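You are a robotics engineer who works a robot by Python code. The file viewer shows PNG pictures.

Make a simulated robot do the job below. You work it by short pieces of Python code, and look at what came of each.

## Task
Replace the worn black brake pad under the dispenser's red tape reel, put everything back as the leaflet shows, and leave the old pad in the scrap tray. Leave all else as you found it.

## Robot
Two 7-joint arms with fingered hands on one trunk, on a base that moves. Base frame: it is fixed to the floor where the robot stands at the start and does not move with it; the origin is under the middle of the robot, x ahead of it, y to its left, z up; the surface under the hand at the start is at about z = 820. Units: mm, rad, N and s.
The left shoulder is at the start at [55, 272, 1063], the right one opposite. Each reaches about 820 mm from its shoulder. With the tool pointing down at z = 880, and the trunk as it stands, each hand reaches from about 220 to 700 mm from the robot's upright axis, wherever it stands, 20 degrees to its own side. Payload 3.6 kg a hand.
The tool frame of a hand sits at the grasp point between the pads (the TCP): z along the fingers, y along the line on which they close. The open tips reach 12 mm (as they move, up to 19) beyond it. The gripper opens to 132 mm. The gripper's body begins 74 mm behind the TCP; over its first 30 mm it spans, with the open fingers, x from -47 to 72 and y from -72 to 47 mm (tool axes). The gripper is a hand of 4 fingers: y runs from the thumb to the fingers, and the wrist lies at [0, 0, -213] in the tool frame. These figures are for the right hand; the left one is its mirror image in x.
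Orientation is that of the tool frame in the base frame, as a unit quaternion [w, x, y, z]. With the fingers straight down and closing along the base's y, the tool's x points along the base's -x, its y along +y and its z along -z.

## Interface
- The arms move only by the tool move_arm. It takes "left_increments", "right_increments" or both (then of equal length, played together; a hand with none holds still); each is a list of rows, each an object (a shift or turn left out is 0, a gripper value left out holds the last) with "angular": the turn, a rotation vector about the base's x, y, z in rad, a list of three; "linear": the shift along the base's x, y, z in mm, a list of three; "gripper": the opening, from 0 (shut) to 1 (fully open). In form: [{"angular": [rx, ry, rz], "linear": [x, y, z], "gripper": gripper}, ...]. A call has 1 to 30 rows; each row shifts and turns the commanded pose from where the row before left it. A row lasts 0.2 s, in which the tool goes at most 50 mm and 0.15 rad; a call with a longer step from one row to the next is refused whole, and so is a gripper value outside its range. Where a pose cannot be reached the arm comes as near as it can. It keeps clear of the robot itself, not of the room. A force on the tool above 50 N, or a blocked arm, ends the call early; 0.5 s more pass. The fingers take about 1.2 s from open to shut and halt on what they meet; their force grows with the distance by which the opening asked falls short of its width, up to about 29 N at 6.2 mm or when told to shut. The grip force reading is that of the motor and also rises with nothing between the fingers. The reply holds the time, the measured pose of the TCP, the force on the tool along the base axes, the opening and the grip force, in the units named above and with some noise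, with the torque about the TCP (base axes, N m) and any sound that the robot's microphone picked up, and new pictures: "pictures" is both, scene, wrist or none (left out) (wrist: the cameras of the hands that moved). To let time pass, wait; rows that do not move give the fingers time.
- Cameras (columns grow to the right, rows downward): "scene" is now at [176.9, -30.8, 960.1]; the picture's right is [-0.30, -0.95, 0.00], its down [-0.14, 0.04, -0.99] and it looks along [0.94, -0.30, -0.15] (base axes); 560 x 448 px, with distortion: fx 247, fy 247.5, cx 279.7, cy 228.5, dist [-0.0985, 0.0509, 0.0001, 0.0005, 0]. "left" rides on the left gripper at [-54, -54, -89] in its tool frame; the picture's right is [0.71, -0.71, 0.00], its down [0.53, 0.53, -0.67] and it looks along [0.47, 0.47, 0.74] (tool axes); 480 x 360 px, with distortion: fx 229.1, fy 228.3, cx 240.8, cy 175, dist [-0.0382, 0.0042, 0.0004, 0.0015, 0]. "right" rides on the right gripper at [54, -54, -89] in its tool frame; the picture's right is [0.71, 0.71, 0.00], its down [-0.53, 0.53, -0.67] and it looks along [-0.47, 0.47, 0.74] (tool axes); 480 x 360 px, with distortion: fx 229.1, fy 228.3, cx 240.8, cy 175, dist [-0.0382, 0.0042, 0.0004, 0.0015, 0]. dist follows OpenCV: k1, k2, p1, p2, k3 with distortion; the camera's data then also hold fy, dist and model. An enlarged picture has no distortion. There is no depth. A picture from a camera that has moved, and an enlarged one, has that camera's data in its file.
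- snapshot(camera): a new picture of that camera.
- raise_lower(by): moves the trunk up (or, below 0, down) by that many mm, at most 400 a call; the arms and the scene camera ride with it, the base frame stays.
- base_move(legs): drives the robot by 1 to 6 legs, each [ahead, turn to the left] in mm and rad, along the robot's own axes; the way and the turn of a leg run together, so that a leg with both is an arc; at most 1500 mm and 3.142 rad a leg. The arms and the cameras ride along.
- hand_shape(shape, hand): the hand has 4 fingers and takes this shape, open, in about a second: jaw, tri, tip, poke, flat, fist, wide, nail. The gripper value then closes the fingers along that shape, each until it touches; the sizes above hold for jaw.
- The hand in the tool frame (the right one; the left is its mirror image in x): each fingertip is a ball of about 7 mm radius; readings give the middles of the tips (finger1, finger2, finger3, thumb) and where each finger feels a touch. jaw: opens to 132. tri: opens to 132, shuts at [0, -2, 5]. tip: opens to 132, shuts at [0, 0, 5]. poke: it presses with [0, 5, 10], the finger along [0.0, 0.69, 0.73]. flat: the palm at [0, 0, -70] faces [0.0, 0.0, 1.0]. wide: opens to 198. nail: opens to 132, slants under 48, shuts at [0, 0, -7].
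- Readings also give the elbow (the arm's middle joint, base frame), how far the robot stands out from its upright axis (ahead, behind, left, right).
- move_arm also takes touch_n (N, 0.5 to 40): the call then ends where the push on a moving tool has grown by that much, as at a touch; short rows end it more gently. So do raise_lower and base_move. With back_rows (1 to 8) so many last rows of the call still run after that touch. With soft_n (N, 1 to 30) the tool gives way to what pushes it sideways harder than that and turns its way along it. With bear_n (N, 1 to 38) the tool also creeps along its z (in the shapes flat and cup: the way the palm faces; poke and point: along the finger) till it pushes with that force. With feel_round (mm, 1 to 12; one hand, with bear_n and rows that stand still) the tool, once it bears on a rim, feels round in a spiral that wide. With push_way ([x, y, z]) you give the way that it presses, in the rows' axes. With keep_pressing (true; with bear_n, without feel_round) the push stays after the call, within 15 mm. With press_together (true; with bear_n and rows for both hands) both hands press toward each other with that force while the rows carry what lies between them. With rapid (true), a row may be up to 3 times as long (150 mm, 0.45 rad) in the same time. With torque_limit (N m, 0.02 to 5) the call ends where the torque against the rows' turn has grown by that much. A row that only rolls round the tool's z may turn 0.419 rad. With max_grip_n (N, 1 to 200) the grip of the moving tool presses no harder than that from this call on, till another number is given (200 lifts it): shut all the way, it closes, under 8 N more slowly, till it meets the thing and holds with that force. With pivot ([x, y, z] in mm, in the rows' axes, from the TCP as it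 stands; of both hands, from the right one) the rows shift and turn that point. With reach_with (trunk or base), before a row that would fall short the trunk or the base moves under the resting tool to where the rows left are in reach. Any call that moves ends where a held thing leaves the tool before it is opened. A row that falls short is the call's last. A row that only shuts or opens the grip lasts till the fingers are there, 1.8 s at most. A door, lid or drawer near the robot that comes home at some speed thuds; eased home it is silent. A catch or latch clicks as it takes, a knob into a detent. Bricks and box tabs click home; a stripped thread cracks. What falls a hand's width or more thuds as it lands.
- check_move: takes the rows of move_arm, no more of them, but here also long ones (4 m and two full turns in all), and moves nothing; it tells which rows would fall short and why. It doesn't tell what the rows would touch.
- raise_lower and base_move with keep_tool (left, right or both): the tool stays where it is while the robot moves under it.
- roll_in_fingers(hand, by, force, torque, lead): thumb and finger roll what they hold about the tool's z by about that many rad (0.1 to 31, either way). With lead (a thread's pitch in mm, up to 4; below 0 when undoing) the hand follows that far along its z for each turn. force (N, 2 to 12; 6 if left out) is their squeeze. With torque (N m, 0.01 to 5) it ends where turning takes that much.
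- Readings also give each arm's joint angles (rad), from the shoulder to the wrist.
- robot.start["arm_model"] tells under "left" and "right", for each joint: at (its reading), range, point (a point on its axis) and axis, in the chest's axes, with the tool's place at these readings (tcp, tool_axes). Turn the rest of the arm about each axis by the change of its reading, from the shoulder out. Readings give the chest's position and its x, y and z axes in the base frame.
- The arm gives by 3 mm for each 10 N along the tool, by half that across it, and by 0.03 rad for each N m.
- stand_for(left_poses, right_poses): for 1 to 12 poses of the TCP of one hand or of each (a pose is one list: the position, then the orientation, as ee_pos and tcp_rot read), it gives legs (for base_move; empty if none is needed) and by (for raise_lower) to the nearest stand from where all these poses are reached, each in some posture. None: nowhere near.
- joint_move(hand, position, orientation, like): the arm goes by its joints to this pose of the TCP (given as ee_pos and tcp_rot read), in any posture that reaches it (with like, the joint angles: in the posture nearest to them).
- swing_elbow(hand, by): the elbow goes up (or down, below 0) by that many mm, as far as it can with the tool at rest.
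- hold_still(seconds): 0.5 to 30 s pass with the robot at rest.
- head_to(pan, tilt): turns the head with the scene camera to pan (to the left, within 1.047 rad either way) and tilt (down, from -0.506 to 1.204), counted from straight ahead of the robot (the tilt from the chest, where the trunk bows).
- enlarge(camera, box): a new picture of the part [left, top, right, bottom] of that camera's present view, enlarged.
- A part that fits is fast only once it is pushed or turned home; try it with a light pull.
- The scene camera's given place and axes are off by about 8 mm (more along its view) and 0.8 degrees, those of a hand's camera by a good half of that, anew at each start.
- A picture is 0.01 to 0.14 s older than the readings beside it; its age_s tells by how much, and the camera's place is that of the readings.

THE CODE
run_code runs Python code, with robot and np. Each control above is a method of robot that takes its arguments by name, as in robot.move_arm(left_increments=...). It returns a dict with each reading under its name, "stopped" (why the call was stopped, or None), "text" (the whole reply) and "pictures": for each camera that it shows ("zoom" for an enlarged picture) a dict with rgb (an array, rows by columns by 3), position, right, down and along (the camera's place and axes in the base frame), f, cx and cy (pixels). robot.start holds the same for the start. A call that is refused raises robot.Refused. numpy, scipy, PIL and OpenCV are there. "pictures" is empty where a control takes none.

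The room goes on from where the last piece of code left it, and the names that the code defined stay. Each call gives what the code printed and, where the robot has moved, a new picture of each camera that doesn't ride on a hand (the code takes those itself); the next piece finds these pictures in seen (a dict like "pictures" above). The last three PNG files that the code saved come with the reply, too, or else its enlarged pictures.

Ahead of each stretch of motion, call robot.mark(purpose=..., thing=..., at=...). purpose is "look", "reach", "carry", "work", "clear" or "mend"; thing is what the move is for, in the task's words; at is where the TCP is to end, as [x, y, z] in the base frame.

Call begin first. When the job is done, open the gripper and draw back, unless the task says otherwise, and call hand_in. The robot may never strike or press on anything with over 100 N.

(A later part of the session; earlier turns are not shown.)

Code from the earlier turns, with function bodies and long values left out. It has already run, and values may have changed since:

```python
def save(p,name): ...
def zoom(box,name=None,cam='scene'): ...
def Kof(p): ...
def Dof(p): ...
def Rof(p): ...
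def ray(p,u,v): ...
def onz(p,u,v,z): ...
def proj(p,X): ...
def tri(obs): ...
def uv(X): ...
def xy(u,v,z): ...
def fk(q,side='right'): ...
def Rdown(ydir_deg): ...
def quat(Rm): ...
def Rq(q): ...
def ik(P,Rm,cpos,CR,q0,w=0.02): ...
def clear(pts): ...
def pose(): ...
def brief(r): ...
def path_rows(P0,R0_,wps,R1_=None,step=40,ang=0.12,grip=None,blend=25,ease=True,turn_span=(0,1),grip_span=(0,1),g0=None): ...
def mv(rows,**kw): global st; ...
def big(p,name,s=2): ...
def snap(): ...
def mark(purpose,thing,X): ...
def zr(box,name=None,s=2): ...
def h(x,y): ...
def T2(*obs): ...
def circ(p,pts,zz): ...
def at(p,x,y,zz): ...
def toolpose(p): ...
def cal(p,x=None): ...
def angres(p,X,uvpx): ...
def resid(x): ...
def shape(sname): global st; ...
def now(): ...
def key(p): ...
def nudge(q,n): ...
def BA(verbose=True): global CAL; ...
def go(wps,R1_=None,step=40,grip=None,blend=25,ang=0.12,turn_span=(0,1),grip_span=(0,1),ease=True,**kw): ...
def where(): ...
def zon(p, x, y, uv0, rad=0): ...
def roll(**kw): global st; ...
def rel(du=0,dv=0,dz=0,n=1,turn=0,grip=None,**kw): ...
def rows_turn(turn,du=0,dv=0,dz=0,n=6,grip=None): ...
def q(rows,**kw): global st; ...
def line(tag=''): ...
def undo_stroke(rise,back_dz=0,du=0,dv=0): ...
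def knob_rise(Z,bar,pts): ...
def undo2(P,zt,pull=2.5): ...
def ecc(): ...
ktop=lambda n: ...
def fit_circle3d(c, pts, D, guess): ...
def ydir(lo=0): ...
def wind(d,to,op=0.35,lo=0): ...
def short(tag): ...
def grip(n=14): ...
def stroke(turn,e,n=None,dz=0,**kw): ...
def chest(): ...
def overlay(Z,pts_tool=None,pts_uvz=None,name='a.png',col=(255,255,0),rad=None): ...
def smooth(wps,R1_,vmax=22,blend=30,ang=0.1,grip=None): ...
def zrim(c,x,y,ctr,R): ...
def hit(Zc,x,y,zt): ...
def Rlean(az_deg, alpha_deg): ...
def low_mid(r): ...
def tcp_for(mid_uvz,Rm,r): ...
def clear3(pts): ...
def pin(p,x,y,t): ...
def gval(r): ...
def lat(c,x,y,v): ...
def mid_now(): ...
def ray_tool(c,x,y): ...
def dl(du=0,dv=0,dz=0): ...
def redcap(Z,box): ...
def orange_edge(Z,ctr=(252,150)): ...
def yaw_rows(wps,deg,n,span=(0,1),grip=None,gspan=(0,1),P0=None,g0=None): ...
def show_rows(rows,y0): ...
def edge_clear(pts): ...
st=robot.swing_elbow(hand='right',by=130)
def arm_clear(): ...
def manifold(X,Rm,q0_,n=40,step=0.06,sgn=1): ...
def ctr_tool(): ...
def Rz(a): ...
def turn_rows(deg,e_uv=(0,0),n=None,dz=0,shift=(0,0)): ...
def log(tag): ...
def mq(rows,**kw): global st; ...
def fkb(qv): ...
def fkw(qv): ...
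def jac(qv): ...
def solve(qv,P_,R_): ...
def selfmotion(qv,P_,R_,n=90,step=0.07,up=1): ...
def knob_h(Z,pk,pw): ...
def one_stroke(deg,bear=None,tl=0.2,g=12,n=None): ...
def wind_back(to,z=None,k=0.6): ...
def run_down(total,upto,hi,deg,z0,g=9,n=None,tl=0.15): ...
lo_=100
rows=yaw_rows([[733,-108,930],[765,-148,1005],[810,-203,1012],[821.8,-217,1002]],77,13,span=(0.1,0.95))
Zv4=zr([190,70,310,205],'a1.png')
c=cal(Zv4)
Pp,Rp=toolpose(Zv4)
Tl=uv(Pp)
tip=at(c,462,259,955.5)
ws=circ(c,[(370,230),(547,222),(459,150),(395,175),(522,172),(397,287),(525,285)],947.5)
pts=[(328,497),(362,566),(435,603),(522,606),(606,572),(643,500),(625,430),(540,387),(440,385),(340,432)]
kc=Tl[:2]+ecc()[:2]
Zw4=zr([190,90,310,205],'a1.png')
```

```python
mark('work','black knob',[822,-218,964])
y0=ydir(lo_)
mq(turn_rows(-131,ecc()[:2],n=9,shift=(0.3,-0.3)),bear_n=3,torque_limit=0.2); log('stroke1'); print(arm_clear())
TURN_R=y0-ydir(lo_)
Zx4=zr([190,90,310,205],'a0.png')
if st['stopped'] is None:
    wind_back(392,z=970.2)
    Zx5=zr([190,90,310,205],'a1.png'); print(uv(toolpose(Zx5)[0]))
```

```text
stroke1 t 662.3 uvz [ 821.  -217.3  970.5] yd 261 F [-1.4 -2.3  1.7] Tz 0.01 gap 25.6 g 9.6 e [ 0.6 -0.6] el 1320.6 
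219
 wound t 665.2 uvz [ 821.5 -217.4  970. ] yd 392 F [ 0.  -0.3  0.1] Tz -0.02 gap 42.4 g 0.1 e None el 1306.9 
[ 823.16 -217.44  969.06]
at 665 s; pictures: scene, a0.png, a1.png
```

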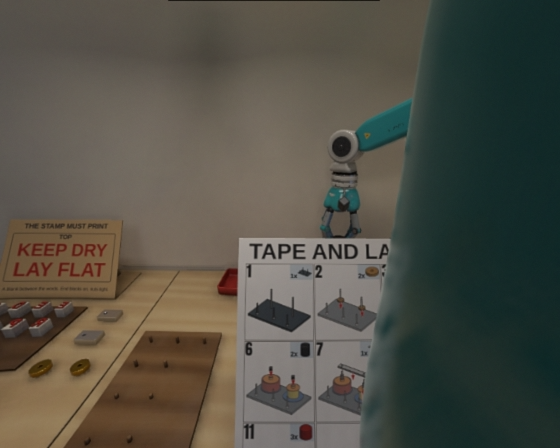

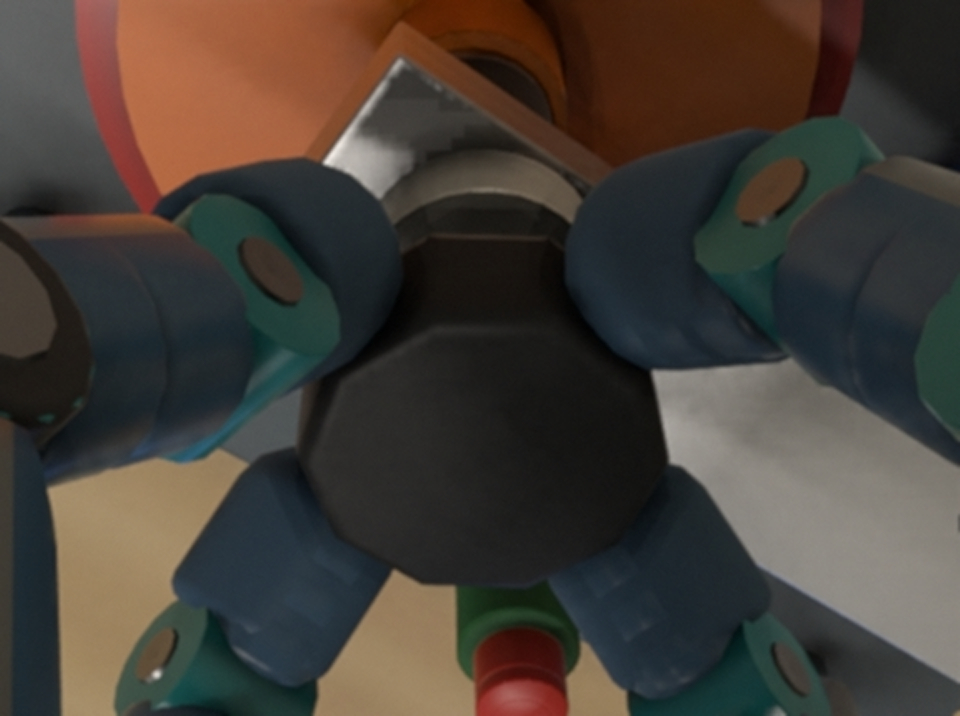

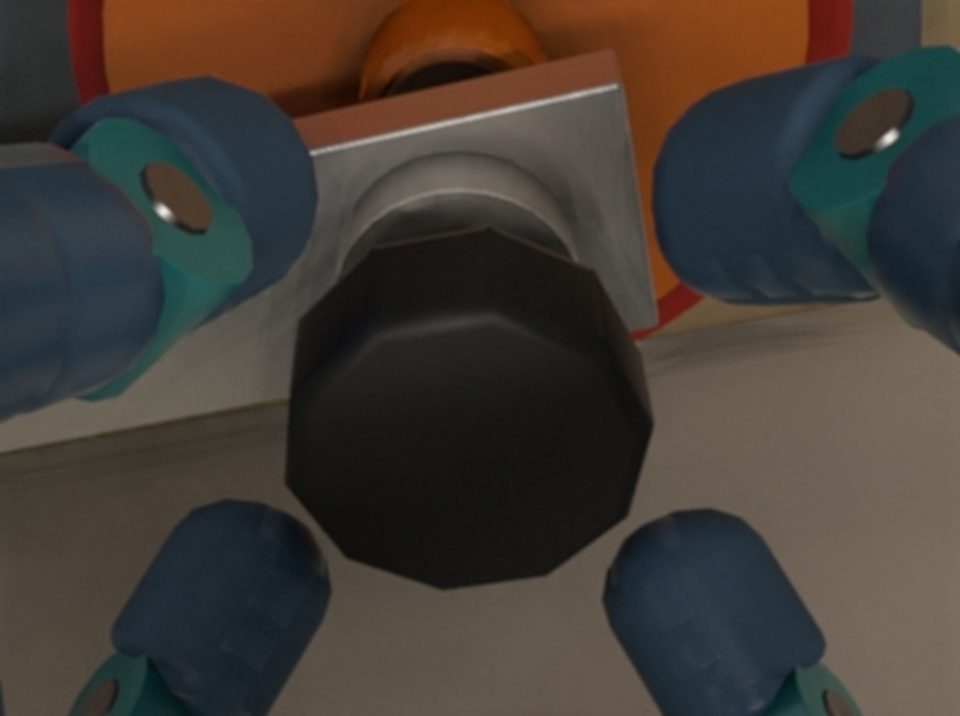

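```python
TURN_R+=one_stroke(131,bear=2.5,g=10)
wind_back(392,z=969.5)
if st['stopped'] is None:
    TURN_R+=one_stroke(131,bear=2.5,g=10)
    wind_back(392,z=969.0)
Zx6=zr([190,90,310,205],'a1.png'); print(uv(toolpose(Zx6)[0]),TURN_R)
```

```text
grip t 666.3 uvz [ 821.9 -217.3  969.9] yd 392 F [-0.4 -1.4  0.1] Tz -0.01 gap 25.3 g 9.7 e [ 0.7 -0.6] el 1306.9 
 turn t 668.2 uvz [ 822.9 -217.4  969.5] yd 261 F [-3.6 -1.5  2.5] Tz 0.06 gap 26.0 g 9.5 e [-0.5 -0.3] el 1320.9 
 wound t 671.6 uvz [ 824.6 -216.5  968.2] yd 392 F [ 0.3 -0.2  0.5] Tz -0.01 gap 42.0 g 0.1 e None el 1310.4 
 grip t 673.1 uvz [ 822.1 -217.2  968.8] yd 392 F [-1.3 -0.7  0.7] Tz -0.01 gap 24.6 g 7.5 e [-0.5  0.5] el 1310.4 
 turn t 675.0 uvz [ 822.2 -217.5  967.8] yd 261 F [-1.7 -1.6  1.1] Tz 0.04 gap 26.2 g 10.3 e [ 0.5 -0.1] el 1327.8 
 wound t 677.8 uvz [ 822.6 -217.   968.7] yd 392 F [-0.6  0.7 -0.2] Tz -0.01 gap 41.0 g 0.1 e None el 1317.8 
[ 823.12 -216.33  969.06] 393.0329231460047
at 678 s; pictures: scene, a1.png
```

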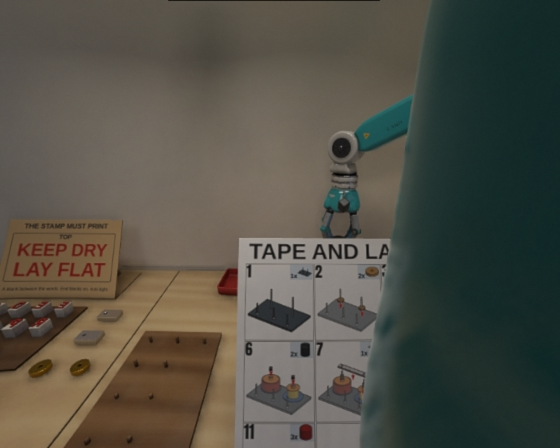

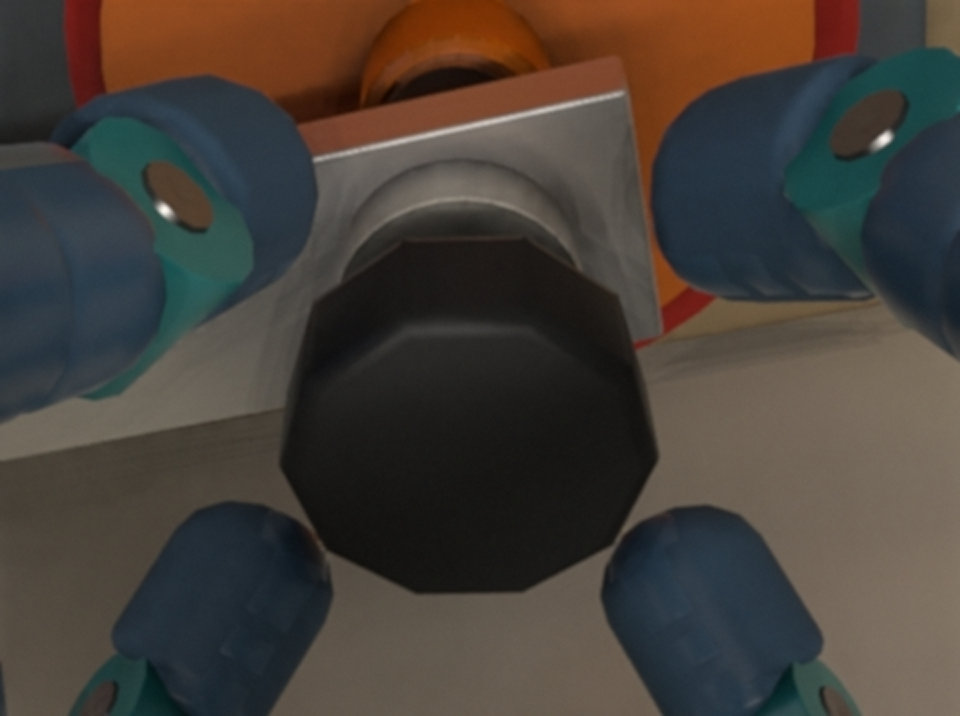

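```python
TURN_R,ok=run_down(TURN_R,1200,392,131,969.8)
if ok: TURN_R,ok=run_down(TURN_R,1900,392,131,969.3,n=10,tl=0.15)
Zx7=zr([190,90,310,205],'a1.png'); print(uv(toolpose(Zx7)[0]),TURN_R,ok)
```

```text
grip t 679.2 uvz [ 821.7 -217.3  967.8] yd 392 F [-1.9  0.  -0.6] Tz 0.0 gap 25.5 g 6.4 e [-0.  -0.3] el 1317.8 
 turn t 681.1 uvz [ 821.6 -217.5  967.5] yd 261 F [-1.7 -0.5  0.7] Tz 0.04 gap 24.2 g 8.2 e [-0.2  0.1] el 1332.5 
   total 524 clear 222
 wound t 684.0 uvz [ 821.9 -217.6  968. ] yd 393 F [-0.2  0.2  0.9] Tz -0.02 gap 44.1 g 0.0 e None el 1315.1 
 grip t 685.3 uvz [ 821.8 -217.6  967.9] yd 392 F [-0.4 -0.3  0.5] Tz 0.02 gap 25.9 g 8.6 e [-0.6  0.1] el 1315.1 
 turn t 687.2 uvz [ 821.2 -216.5  968. ] yd 261 F [ 1.5 -1.3 -0.4] Tz 0.06 gap 25.4 g 9.5 e [ 0.9 -0.2] el 1333.4 
   total 655 clear 225
 wound t 690.1 uvz [ 822.1 -218.8  967. ] yd 392 F [-0.5 -0.9 -0.1] Tz 0.0 gap 40.8 g 0.1 e None el 1313.9 
 grip t 691.1 uvz [ 822.1 -218.8  966.7] yd 392 F [-1.1  1.3  0.5] Tz -0.01 gap 27.7 g 6.8 e [-0.6  0.8] el 1313.9 
 turn t 693.2 uvz [ 821.3 -217.3  965.2] yd 261 F [ 1.3 -2.   1.5] Tz 0.03 gap 27.5 g 7.5 e [ 0.8 -0.5] el 1328.7 
   total 786 clear 221
 wound t 696.1 uvz [ 820.4 -216.1  966.7] yd 392 F [-1.1 -0.3  1.4] Tz 0.03 gap 44.3 g 0.1 e None el 1312.4 
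 grip t 697.4 uvz [ 820.9 -214.6  967.2] yd 392 F [0.  0.6 0.2] Tz 0.0 gap 28.2 g 5.4 e [ 0.9 -1.3] el 1312.4 
 turn t 699.4 uvz [ 822.9 -216.7  967.3] yd 261 F [-0.5 -1.   1.8] Tz 0.04 gap 26.5 g 6.4 e [-1.4 -0.2] el 1329.3 
   total 917 clear 220
 wound t 702.4 uvz [ 824.  -217.3  965.5] yd 392 F [-0.5  0.3  0.5] Tz -0.01 gap 42.8 g 0.0 e None el 1311.9 
 grip t 703.6 uvz [ 823.7 -216.9  964.9] yd 392 F [-0.9  0.1  0.4] Tz 0.02 gap 27.6 g 8.8 e [-1.4  0.2] el 1311.9 
 turn t 705.4 uvz [ 820.7 -217.4  965.1] yd 261 F [-0.2  0.8 -0.2] Tz 0.06 gap 27.1 g 9.2 e [1.1 0.8] el 1331.8 
   total 1048 clear 222
 wound t 708.5 uvz [ 822.3 -218.6  966.2] yd 392 F [-0.3 -0.2  0.9] Tz 0.03 gap 42.1 g 0.1 e None el 1308.8 
 grip t 709.9 uvz [ 821.9 -218.2  966.1] yd 392 F [ 0.7  0.3 -0.2] Tz 0.02 gap 25.8 g 6.0 e [0.8 0. ] el 1308.8 
 turn t 711.8 uvz [ 822.2 -217.1  965.1] yd 261 F [-1.8  2.3 -1. ] Tz 0.01 gap 25.1 g 7.2 e [-0.4 -0.3] el 1325.7 
   total 1179 clear 221
 wound t 714.7 uvz [ 822.7 -217.   966.1] yd 392 F [ 0.5  0.2 -0.9] Tz 0.01 gap 44.0 g 0.0 e None el 1309.6 
 grip t 716.0 uvz [ 821.5 -217.5  966.1] yd 392 F [-0.7 -0.2 -0.6] Tz -0.02 gap 27.0 g 8.9 e [-0.4  0.3] el 1311.4 
 turn t 718.6 uvz [ 821.9 -217.3  965.9] yd 261 F [-1.9 -1.1  0.8] Tz 0.03 gap 27.1 g 9.0 e [0.6 0.1] el 1326.4 
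   total 1310 clear 219
 wound t 721.5 uvz [ 821.7 -216.1  964.4] yd 392 F [-0.  -0.4  0. ] Tz 0.01 gap 43.3 g 0.1 e None el 1311.5 
 grip t 723.0 uvz [ 822.  -216.5  964.4] yd 392 F [-1.7 -0.9  0.5] Tz 0.01 gap 26.4 g 7.1 e [ 0.6 -0.7] el 1308.4 
 turn t 725.7 uvz [ 822.  -217.2  965.2] yd 262 F [-2.2  0.8  0.7] Tz 0.19 gap 26.4 g 8.6 e [-0.4  0.1] el 1323.0 stopped in row 10 (right hand): the torque grew by the amount asked; the commanded pose is now the measured one
   total 1439 clear 220
[ 822.68 -217.31  963.81] 1439.1604038550622 False
at 726 s; pictures: scene, a1.png
```

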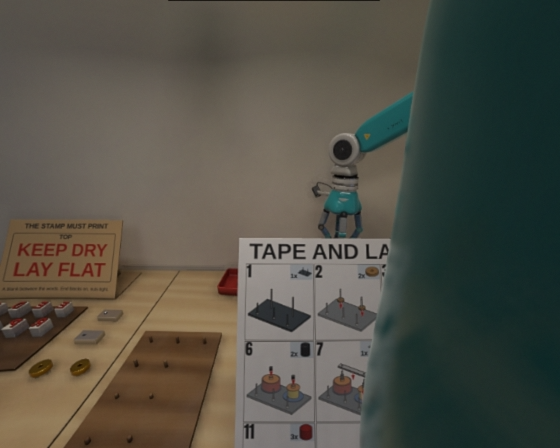

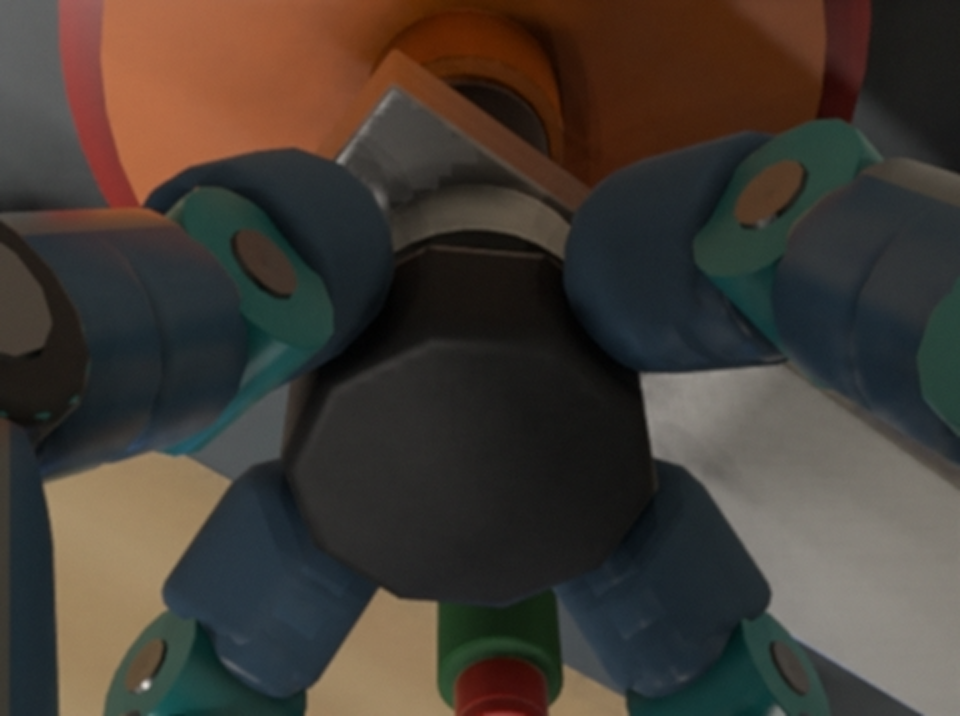

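```python
wind_back(320,z=963.8)
mq([{'gripper':0.0},{},{},{}],max_grip_n=16); log(' grip'); print(st['right_torque'],st['right_mean force'])
e=ecc()[:2]; y0=ydir(lo_)
mq(turn_rows(-50,e,n=28),torque_limit=0.47); log(' tighten'); print(y0-ydir(lo_),st['right_torque'])
Zx8=zr([190,90,310,205],'a1.png')
```

```text
wound t 727.8 uvz [ 822.7 -217.7  961.6] yd 320 F [-0.4 -0.6  0.8] Tz 0.0 gap 44.3 g 0.1 e None el 1316.4 
 grip t 729.3 uvz [ 822.4 -218.6  960.7] yd 320 F [ 0.6 -1.1  0.8] Tz -0.02 gap 29.3 g 11.1 e [-0.8  0.8] el 1317.7 
[-0.01, 0.03, -0.02] [0.12, -0.23, 0.26]
 tighten t 733.7 uvz [ 822.1 -218.8  960.4] yd 300 F [-2.4 -2.2  1.5] Tz 0.4 gap 29.0 g 16.0 e [-0.1  0.4] el 1320.8 stopped in row 14 (right hand): the torque grew by the amount asked; the commanded pose is now the measured one
20.06683550874436 [-0.01, 0.04, 0.4]
at 734 s; pictures: scene, a1.png
```

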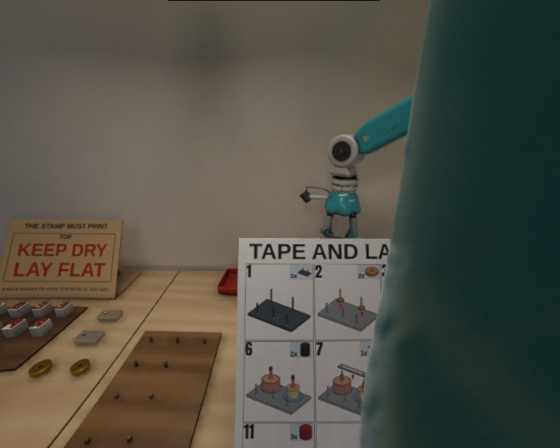

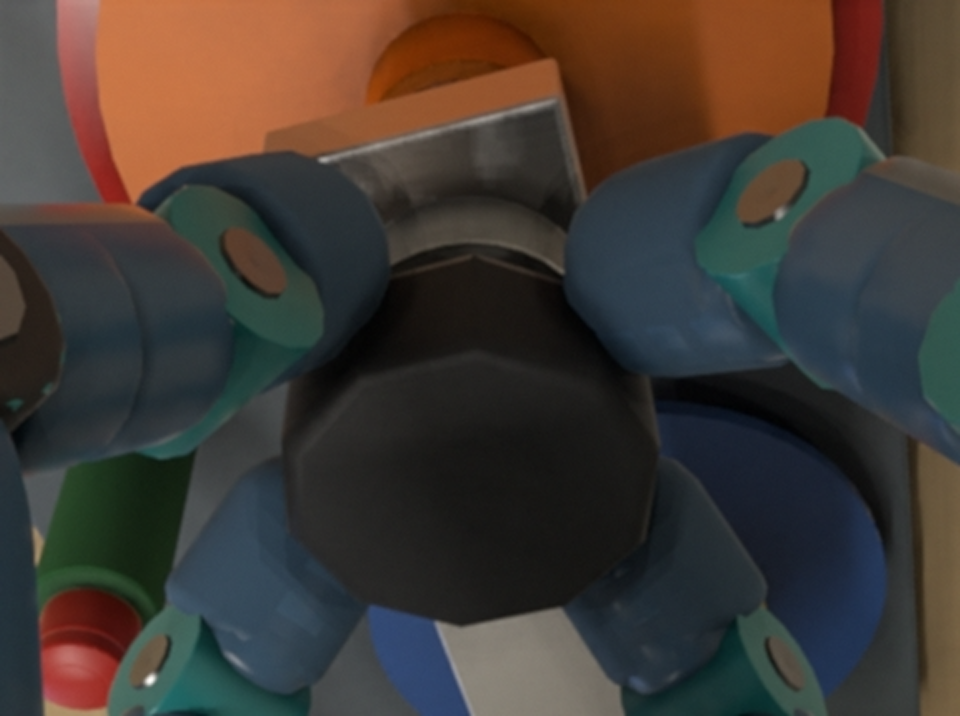

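```python
mark('clear','black knob',[770,-140,1110])
rows=[{'gripper':0.36},{'linear':[0,0,8]},{'linear':[0,0,22]},{'linear':dl(-2,3,32),'gripper':0.5},{'linear':dl(-12,18,36),'gripper':0.7,'angular':[0,0,0.06]},{'linear':dl(-18,27,30),'gripper':0.9,'angular':[0,0,0.1]},{'linear':dl(-14,21,16),'gripper':1.0,'angular':[0,0,0.1]},{'linear':dl(-6,9,6),'angular':[0,0,0.05]},{}]
mq(rows,max_grip_n=200); log('back'); print(arm_clear())
ZF=zr([0,0,480,360],'a0.png')
ZF2=zr([130,10,350,190],'a1.png')
```

```text
back t 736.8 uvz [ 771.7 -139.7 1111.4] yd 317 F [-0.  -1.2 -0.2] Tz 0.02 gap 131.9 g 0.0 e None el 1489.4 
255
at 737 s; pictures: scene, a0.png, a1.png
```

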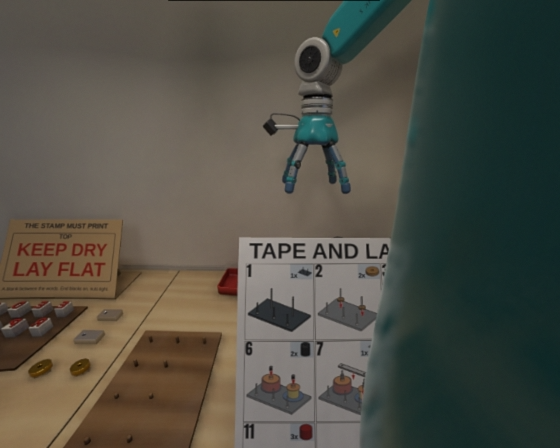

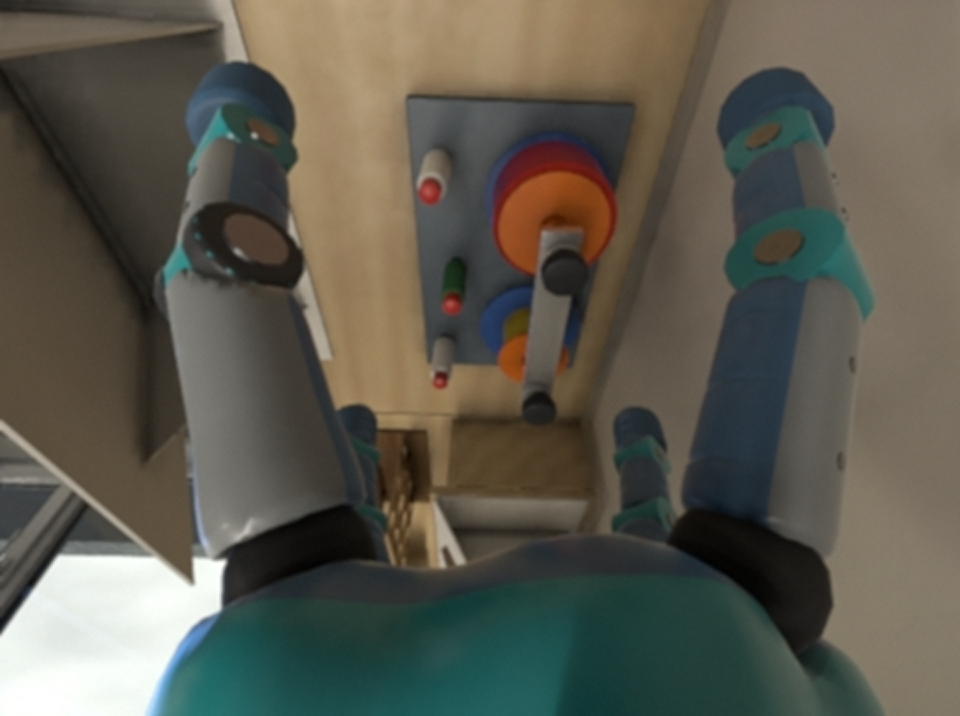

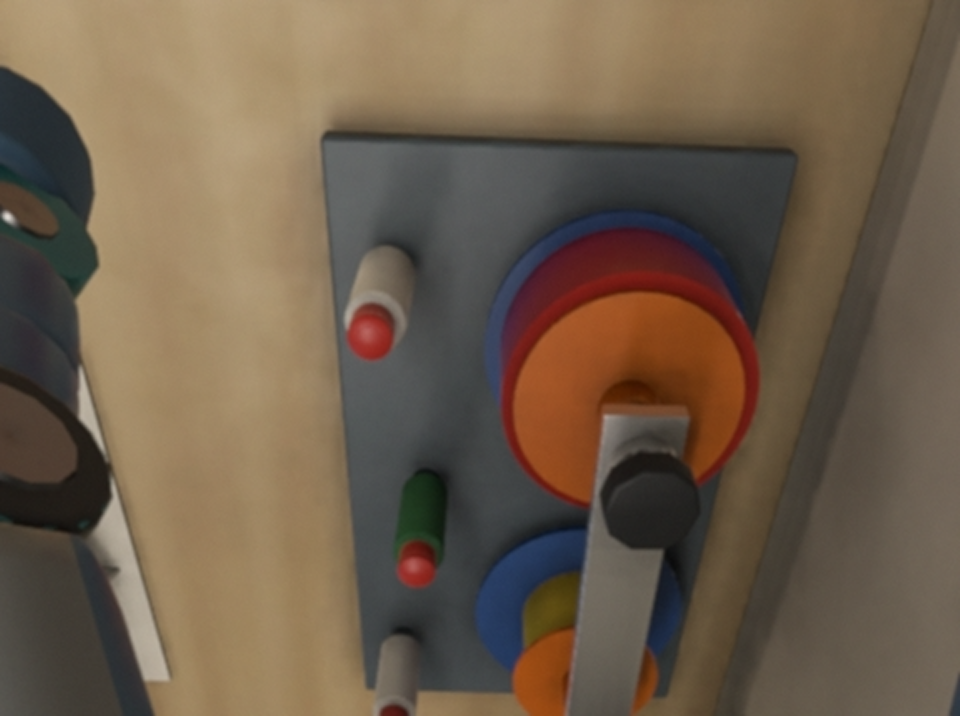

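```python
c=cal(ZF2)
print('base corners',at(c,324,138,835.5),at(c,796,155,835.5),at(c,366,688,835.5))
print('leaflet foot corner',at(c,169,681,822))
print('knob R top',circ(c,[(601,502),(650,548),(699,505),(615,535),(686,535)],967.6))
ZF3=zr([235,150,305,220],'a0.png')
r=robot.enlarge(camera='scene',box=[180,215,400,390]); big(r['pictures']['zoom'],'a1.png')
```

```text
base corners [ 706.33 -144.9   835.5 ] [ 882.52 -144.1   835.5 ] [ 706.06 -429.5   835.5 ]
leaflet foot corner [ 584.99 -441.55  822.  ]
knob R top (array([ 821.99, -216.36]), np.float64(31.3), 0.62)
at 737 s; pictures: a0.png, a1.png
```

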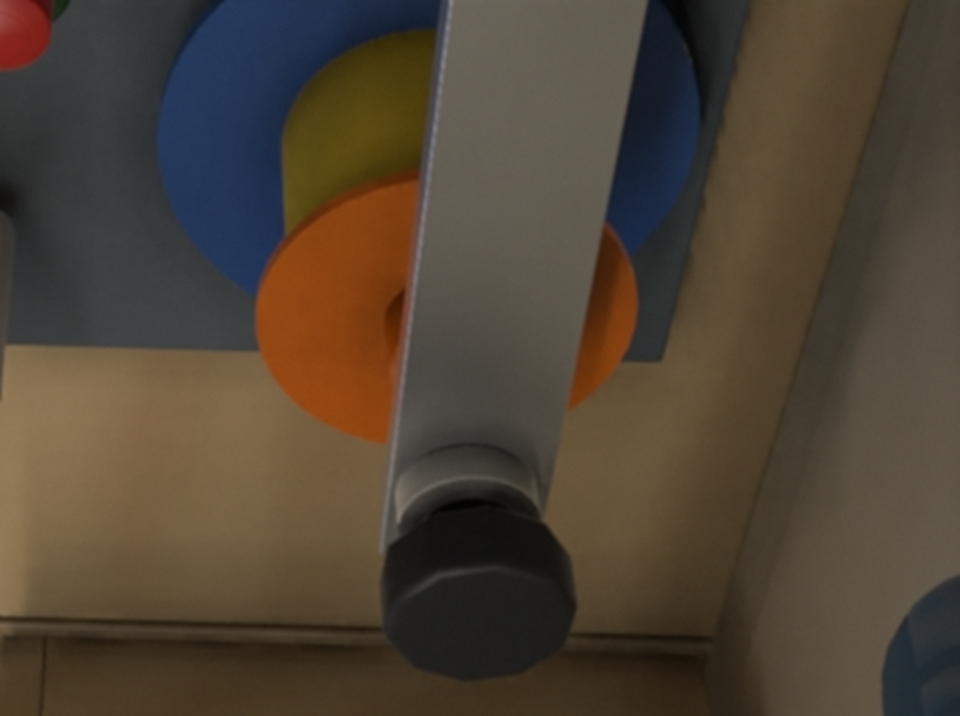

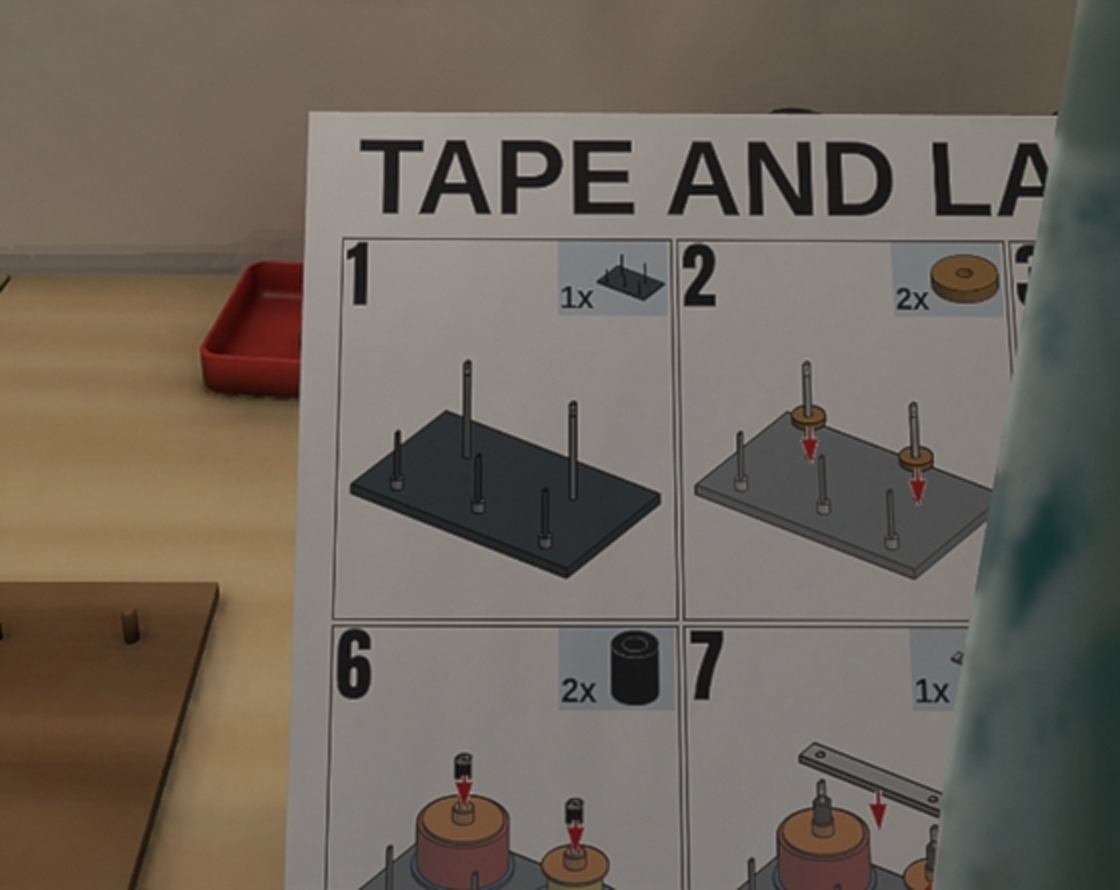

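Request:
hand_in()

```text
Handed in.
```

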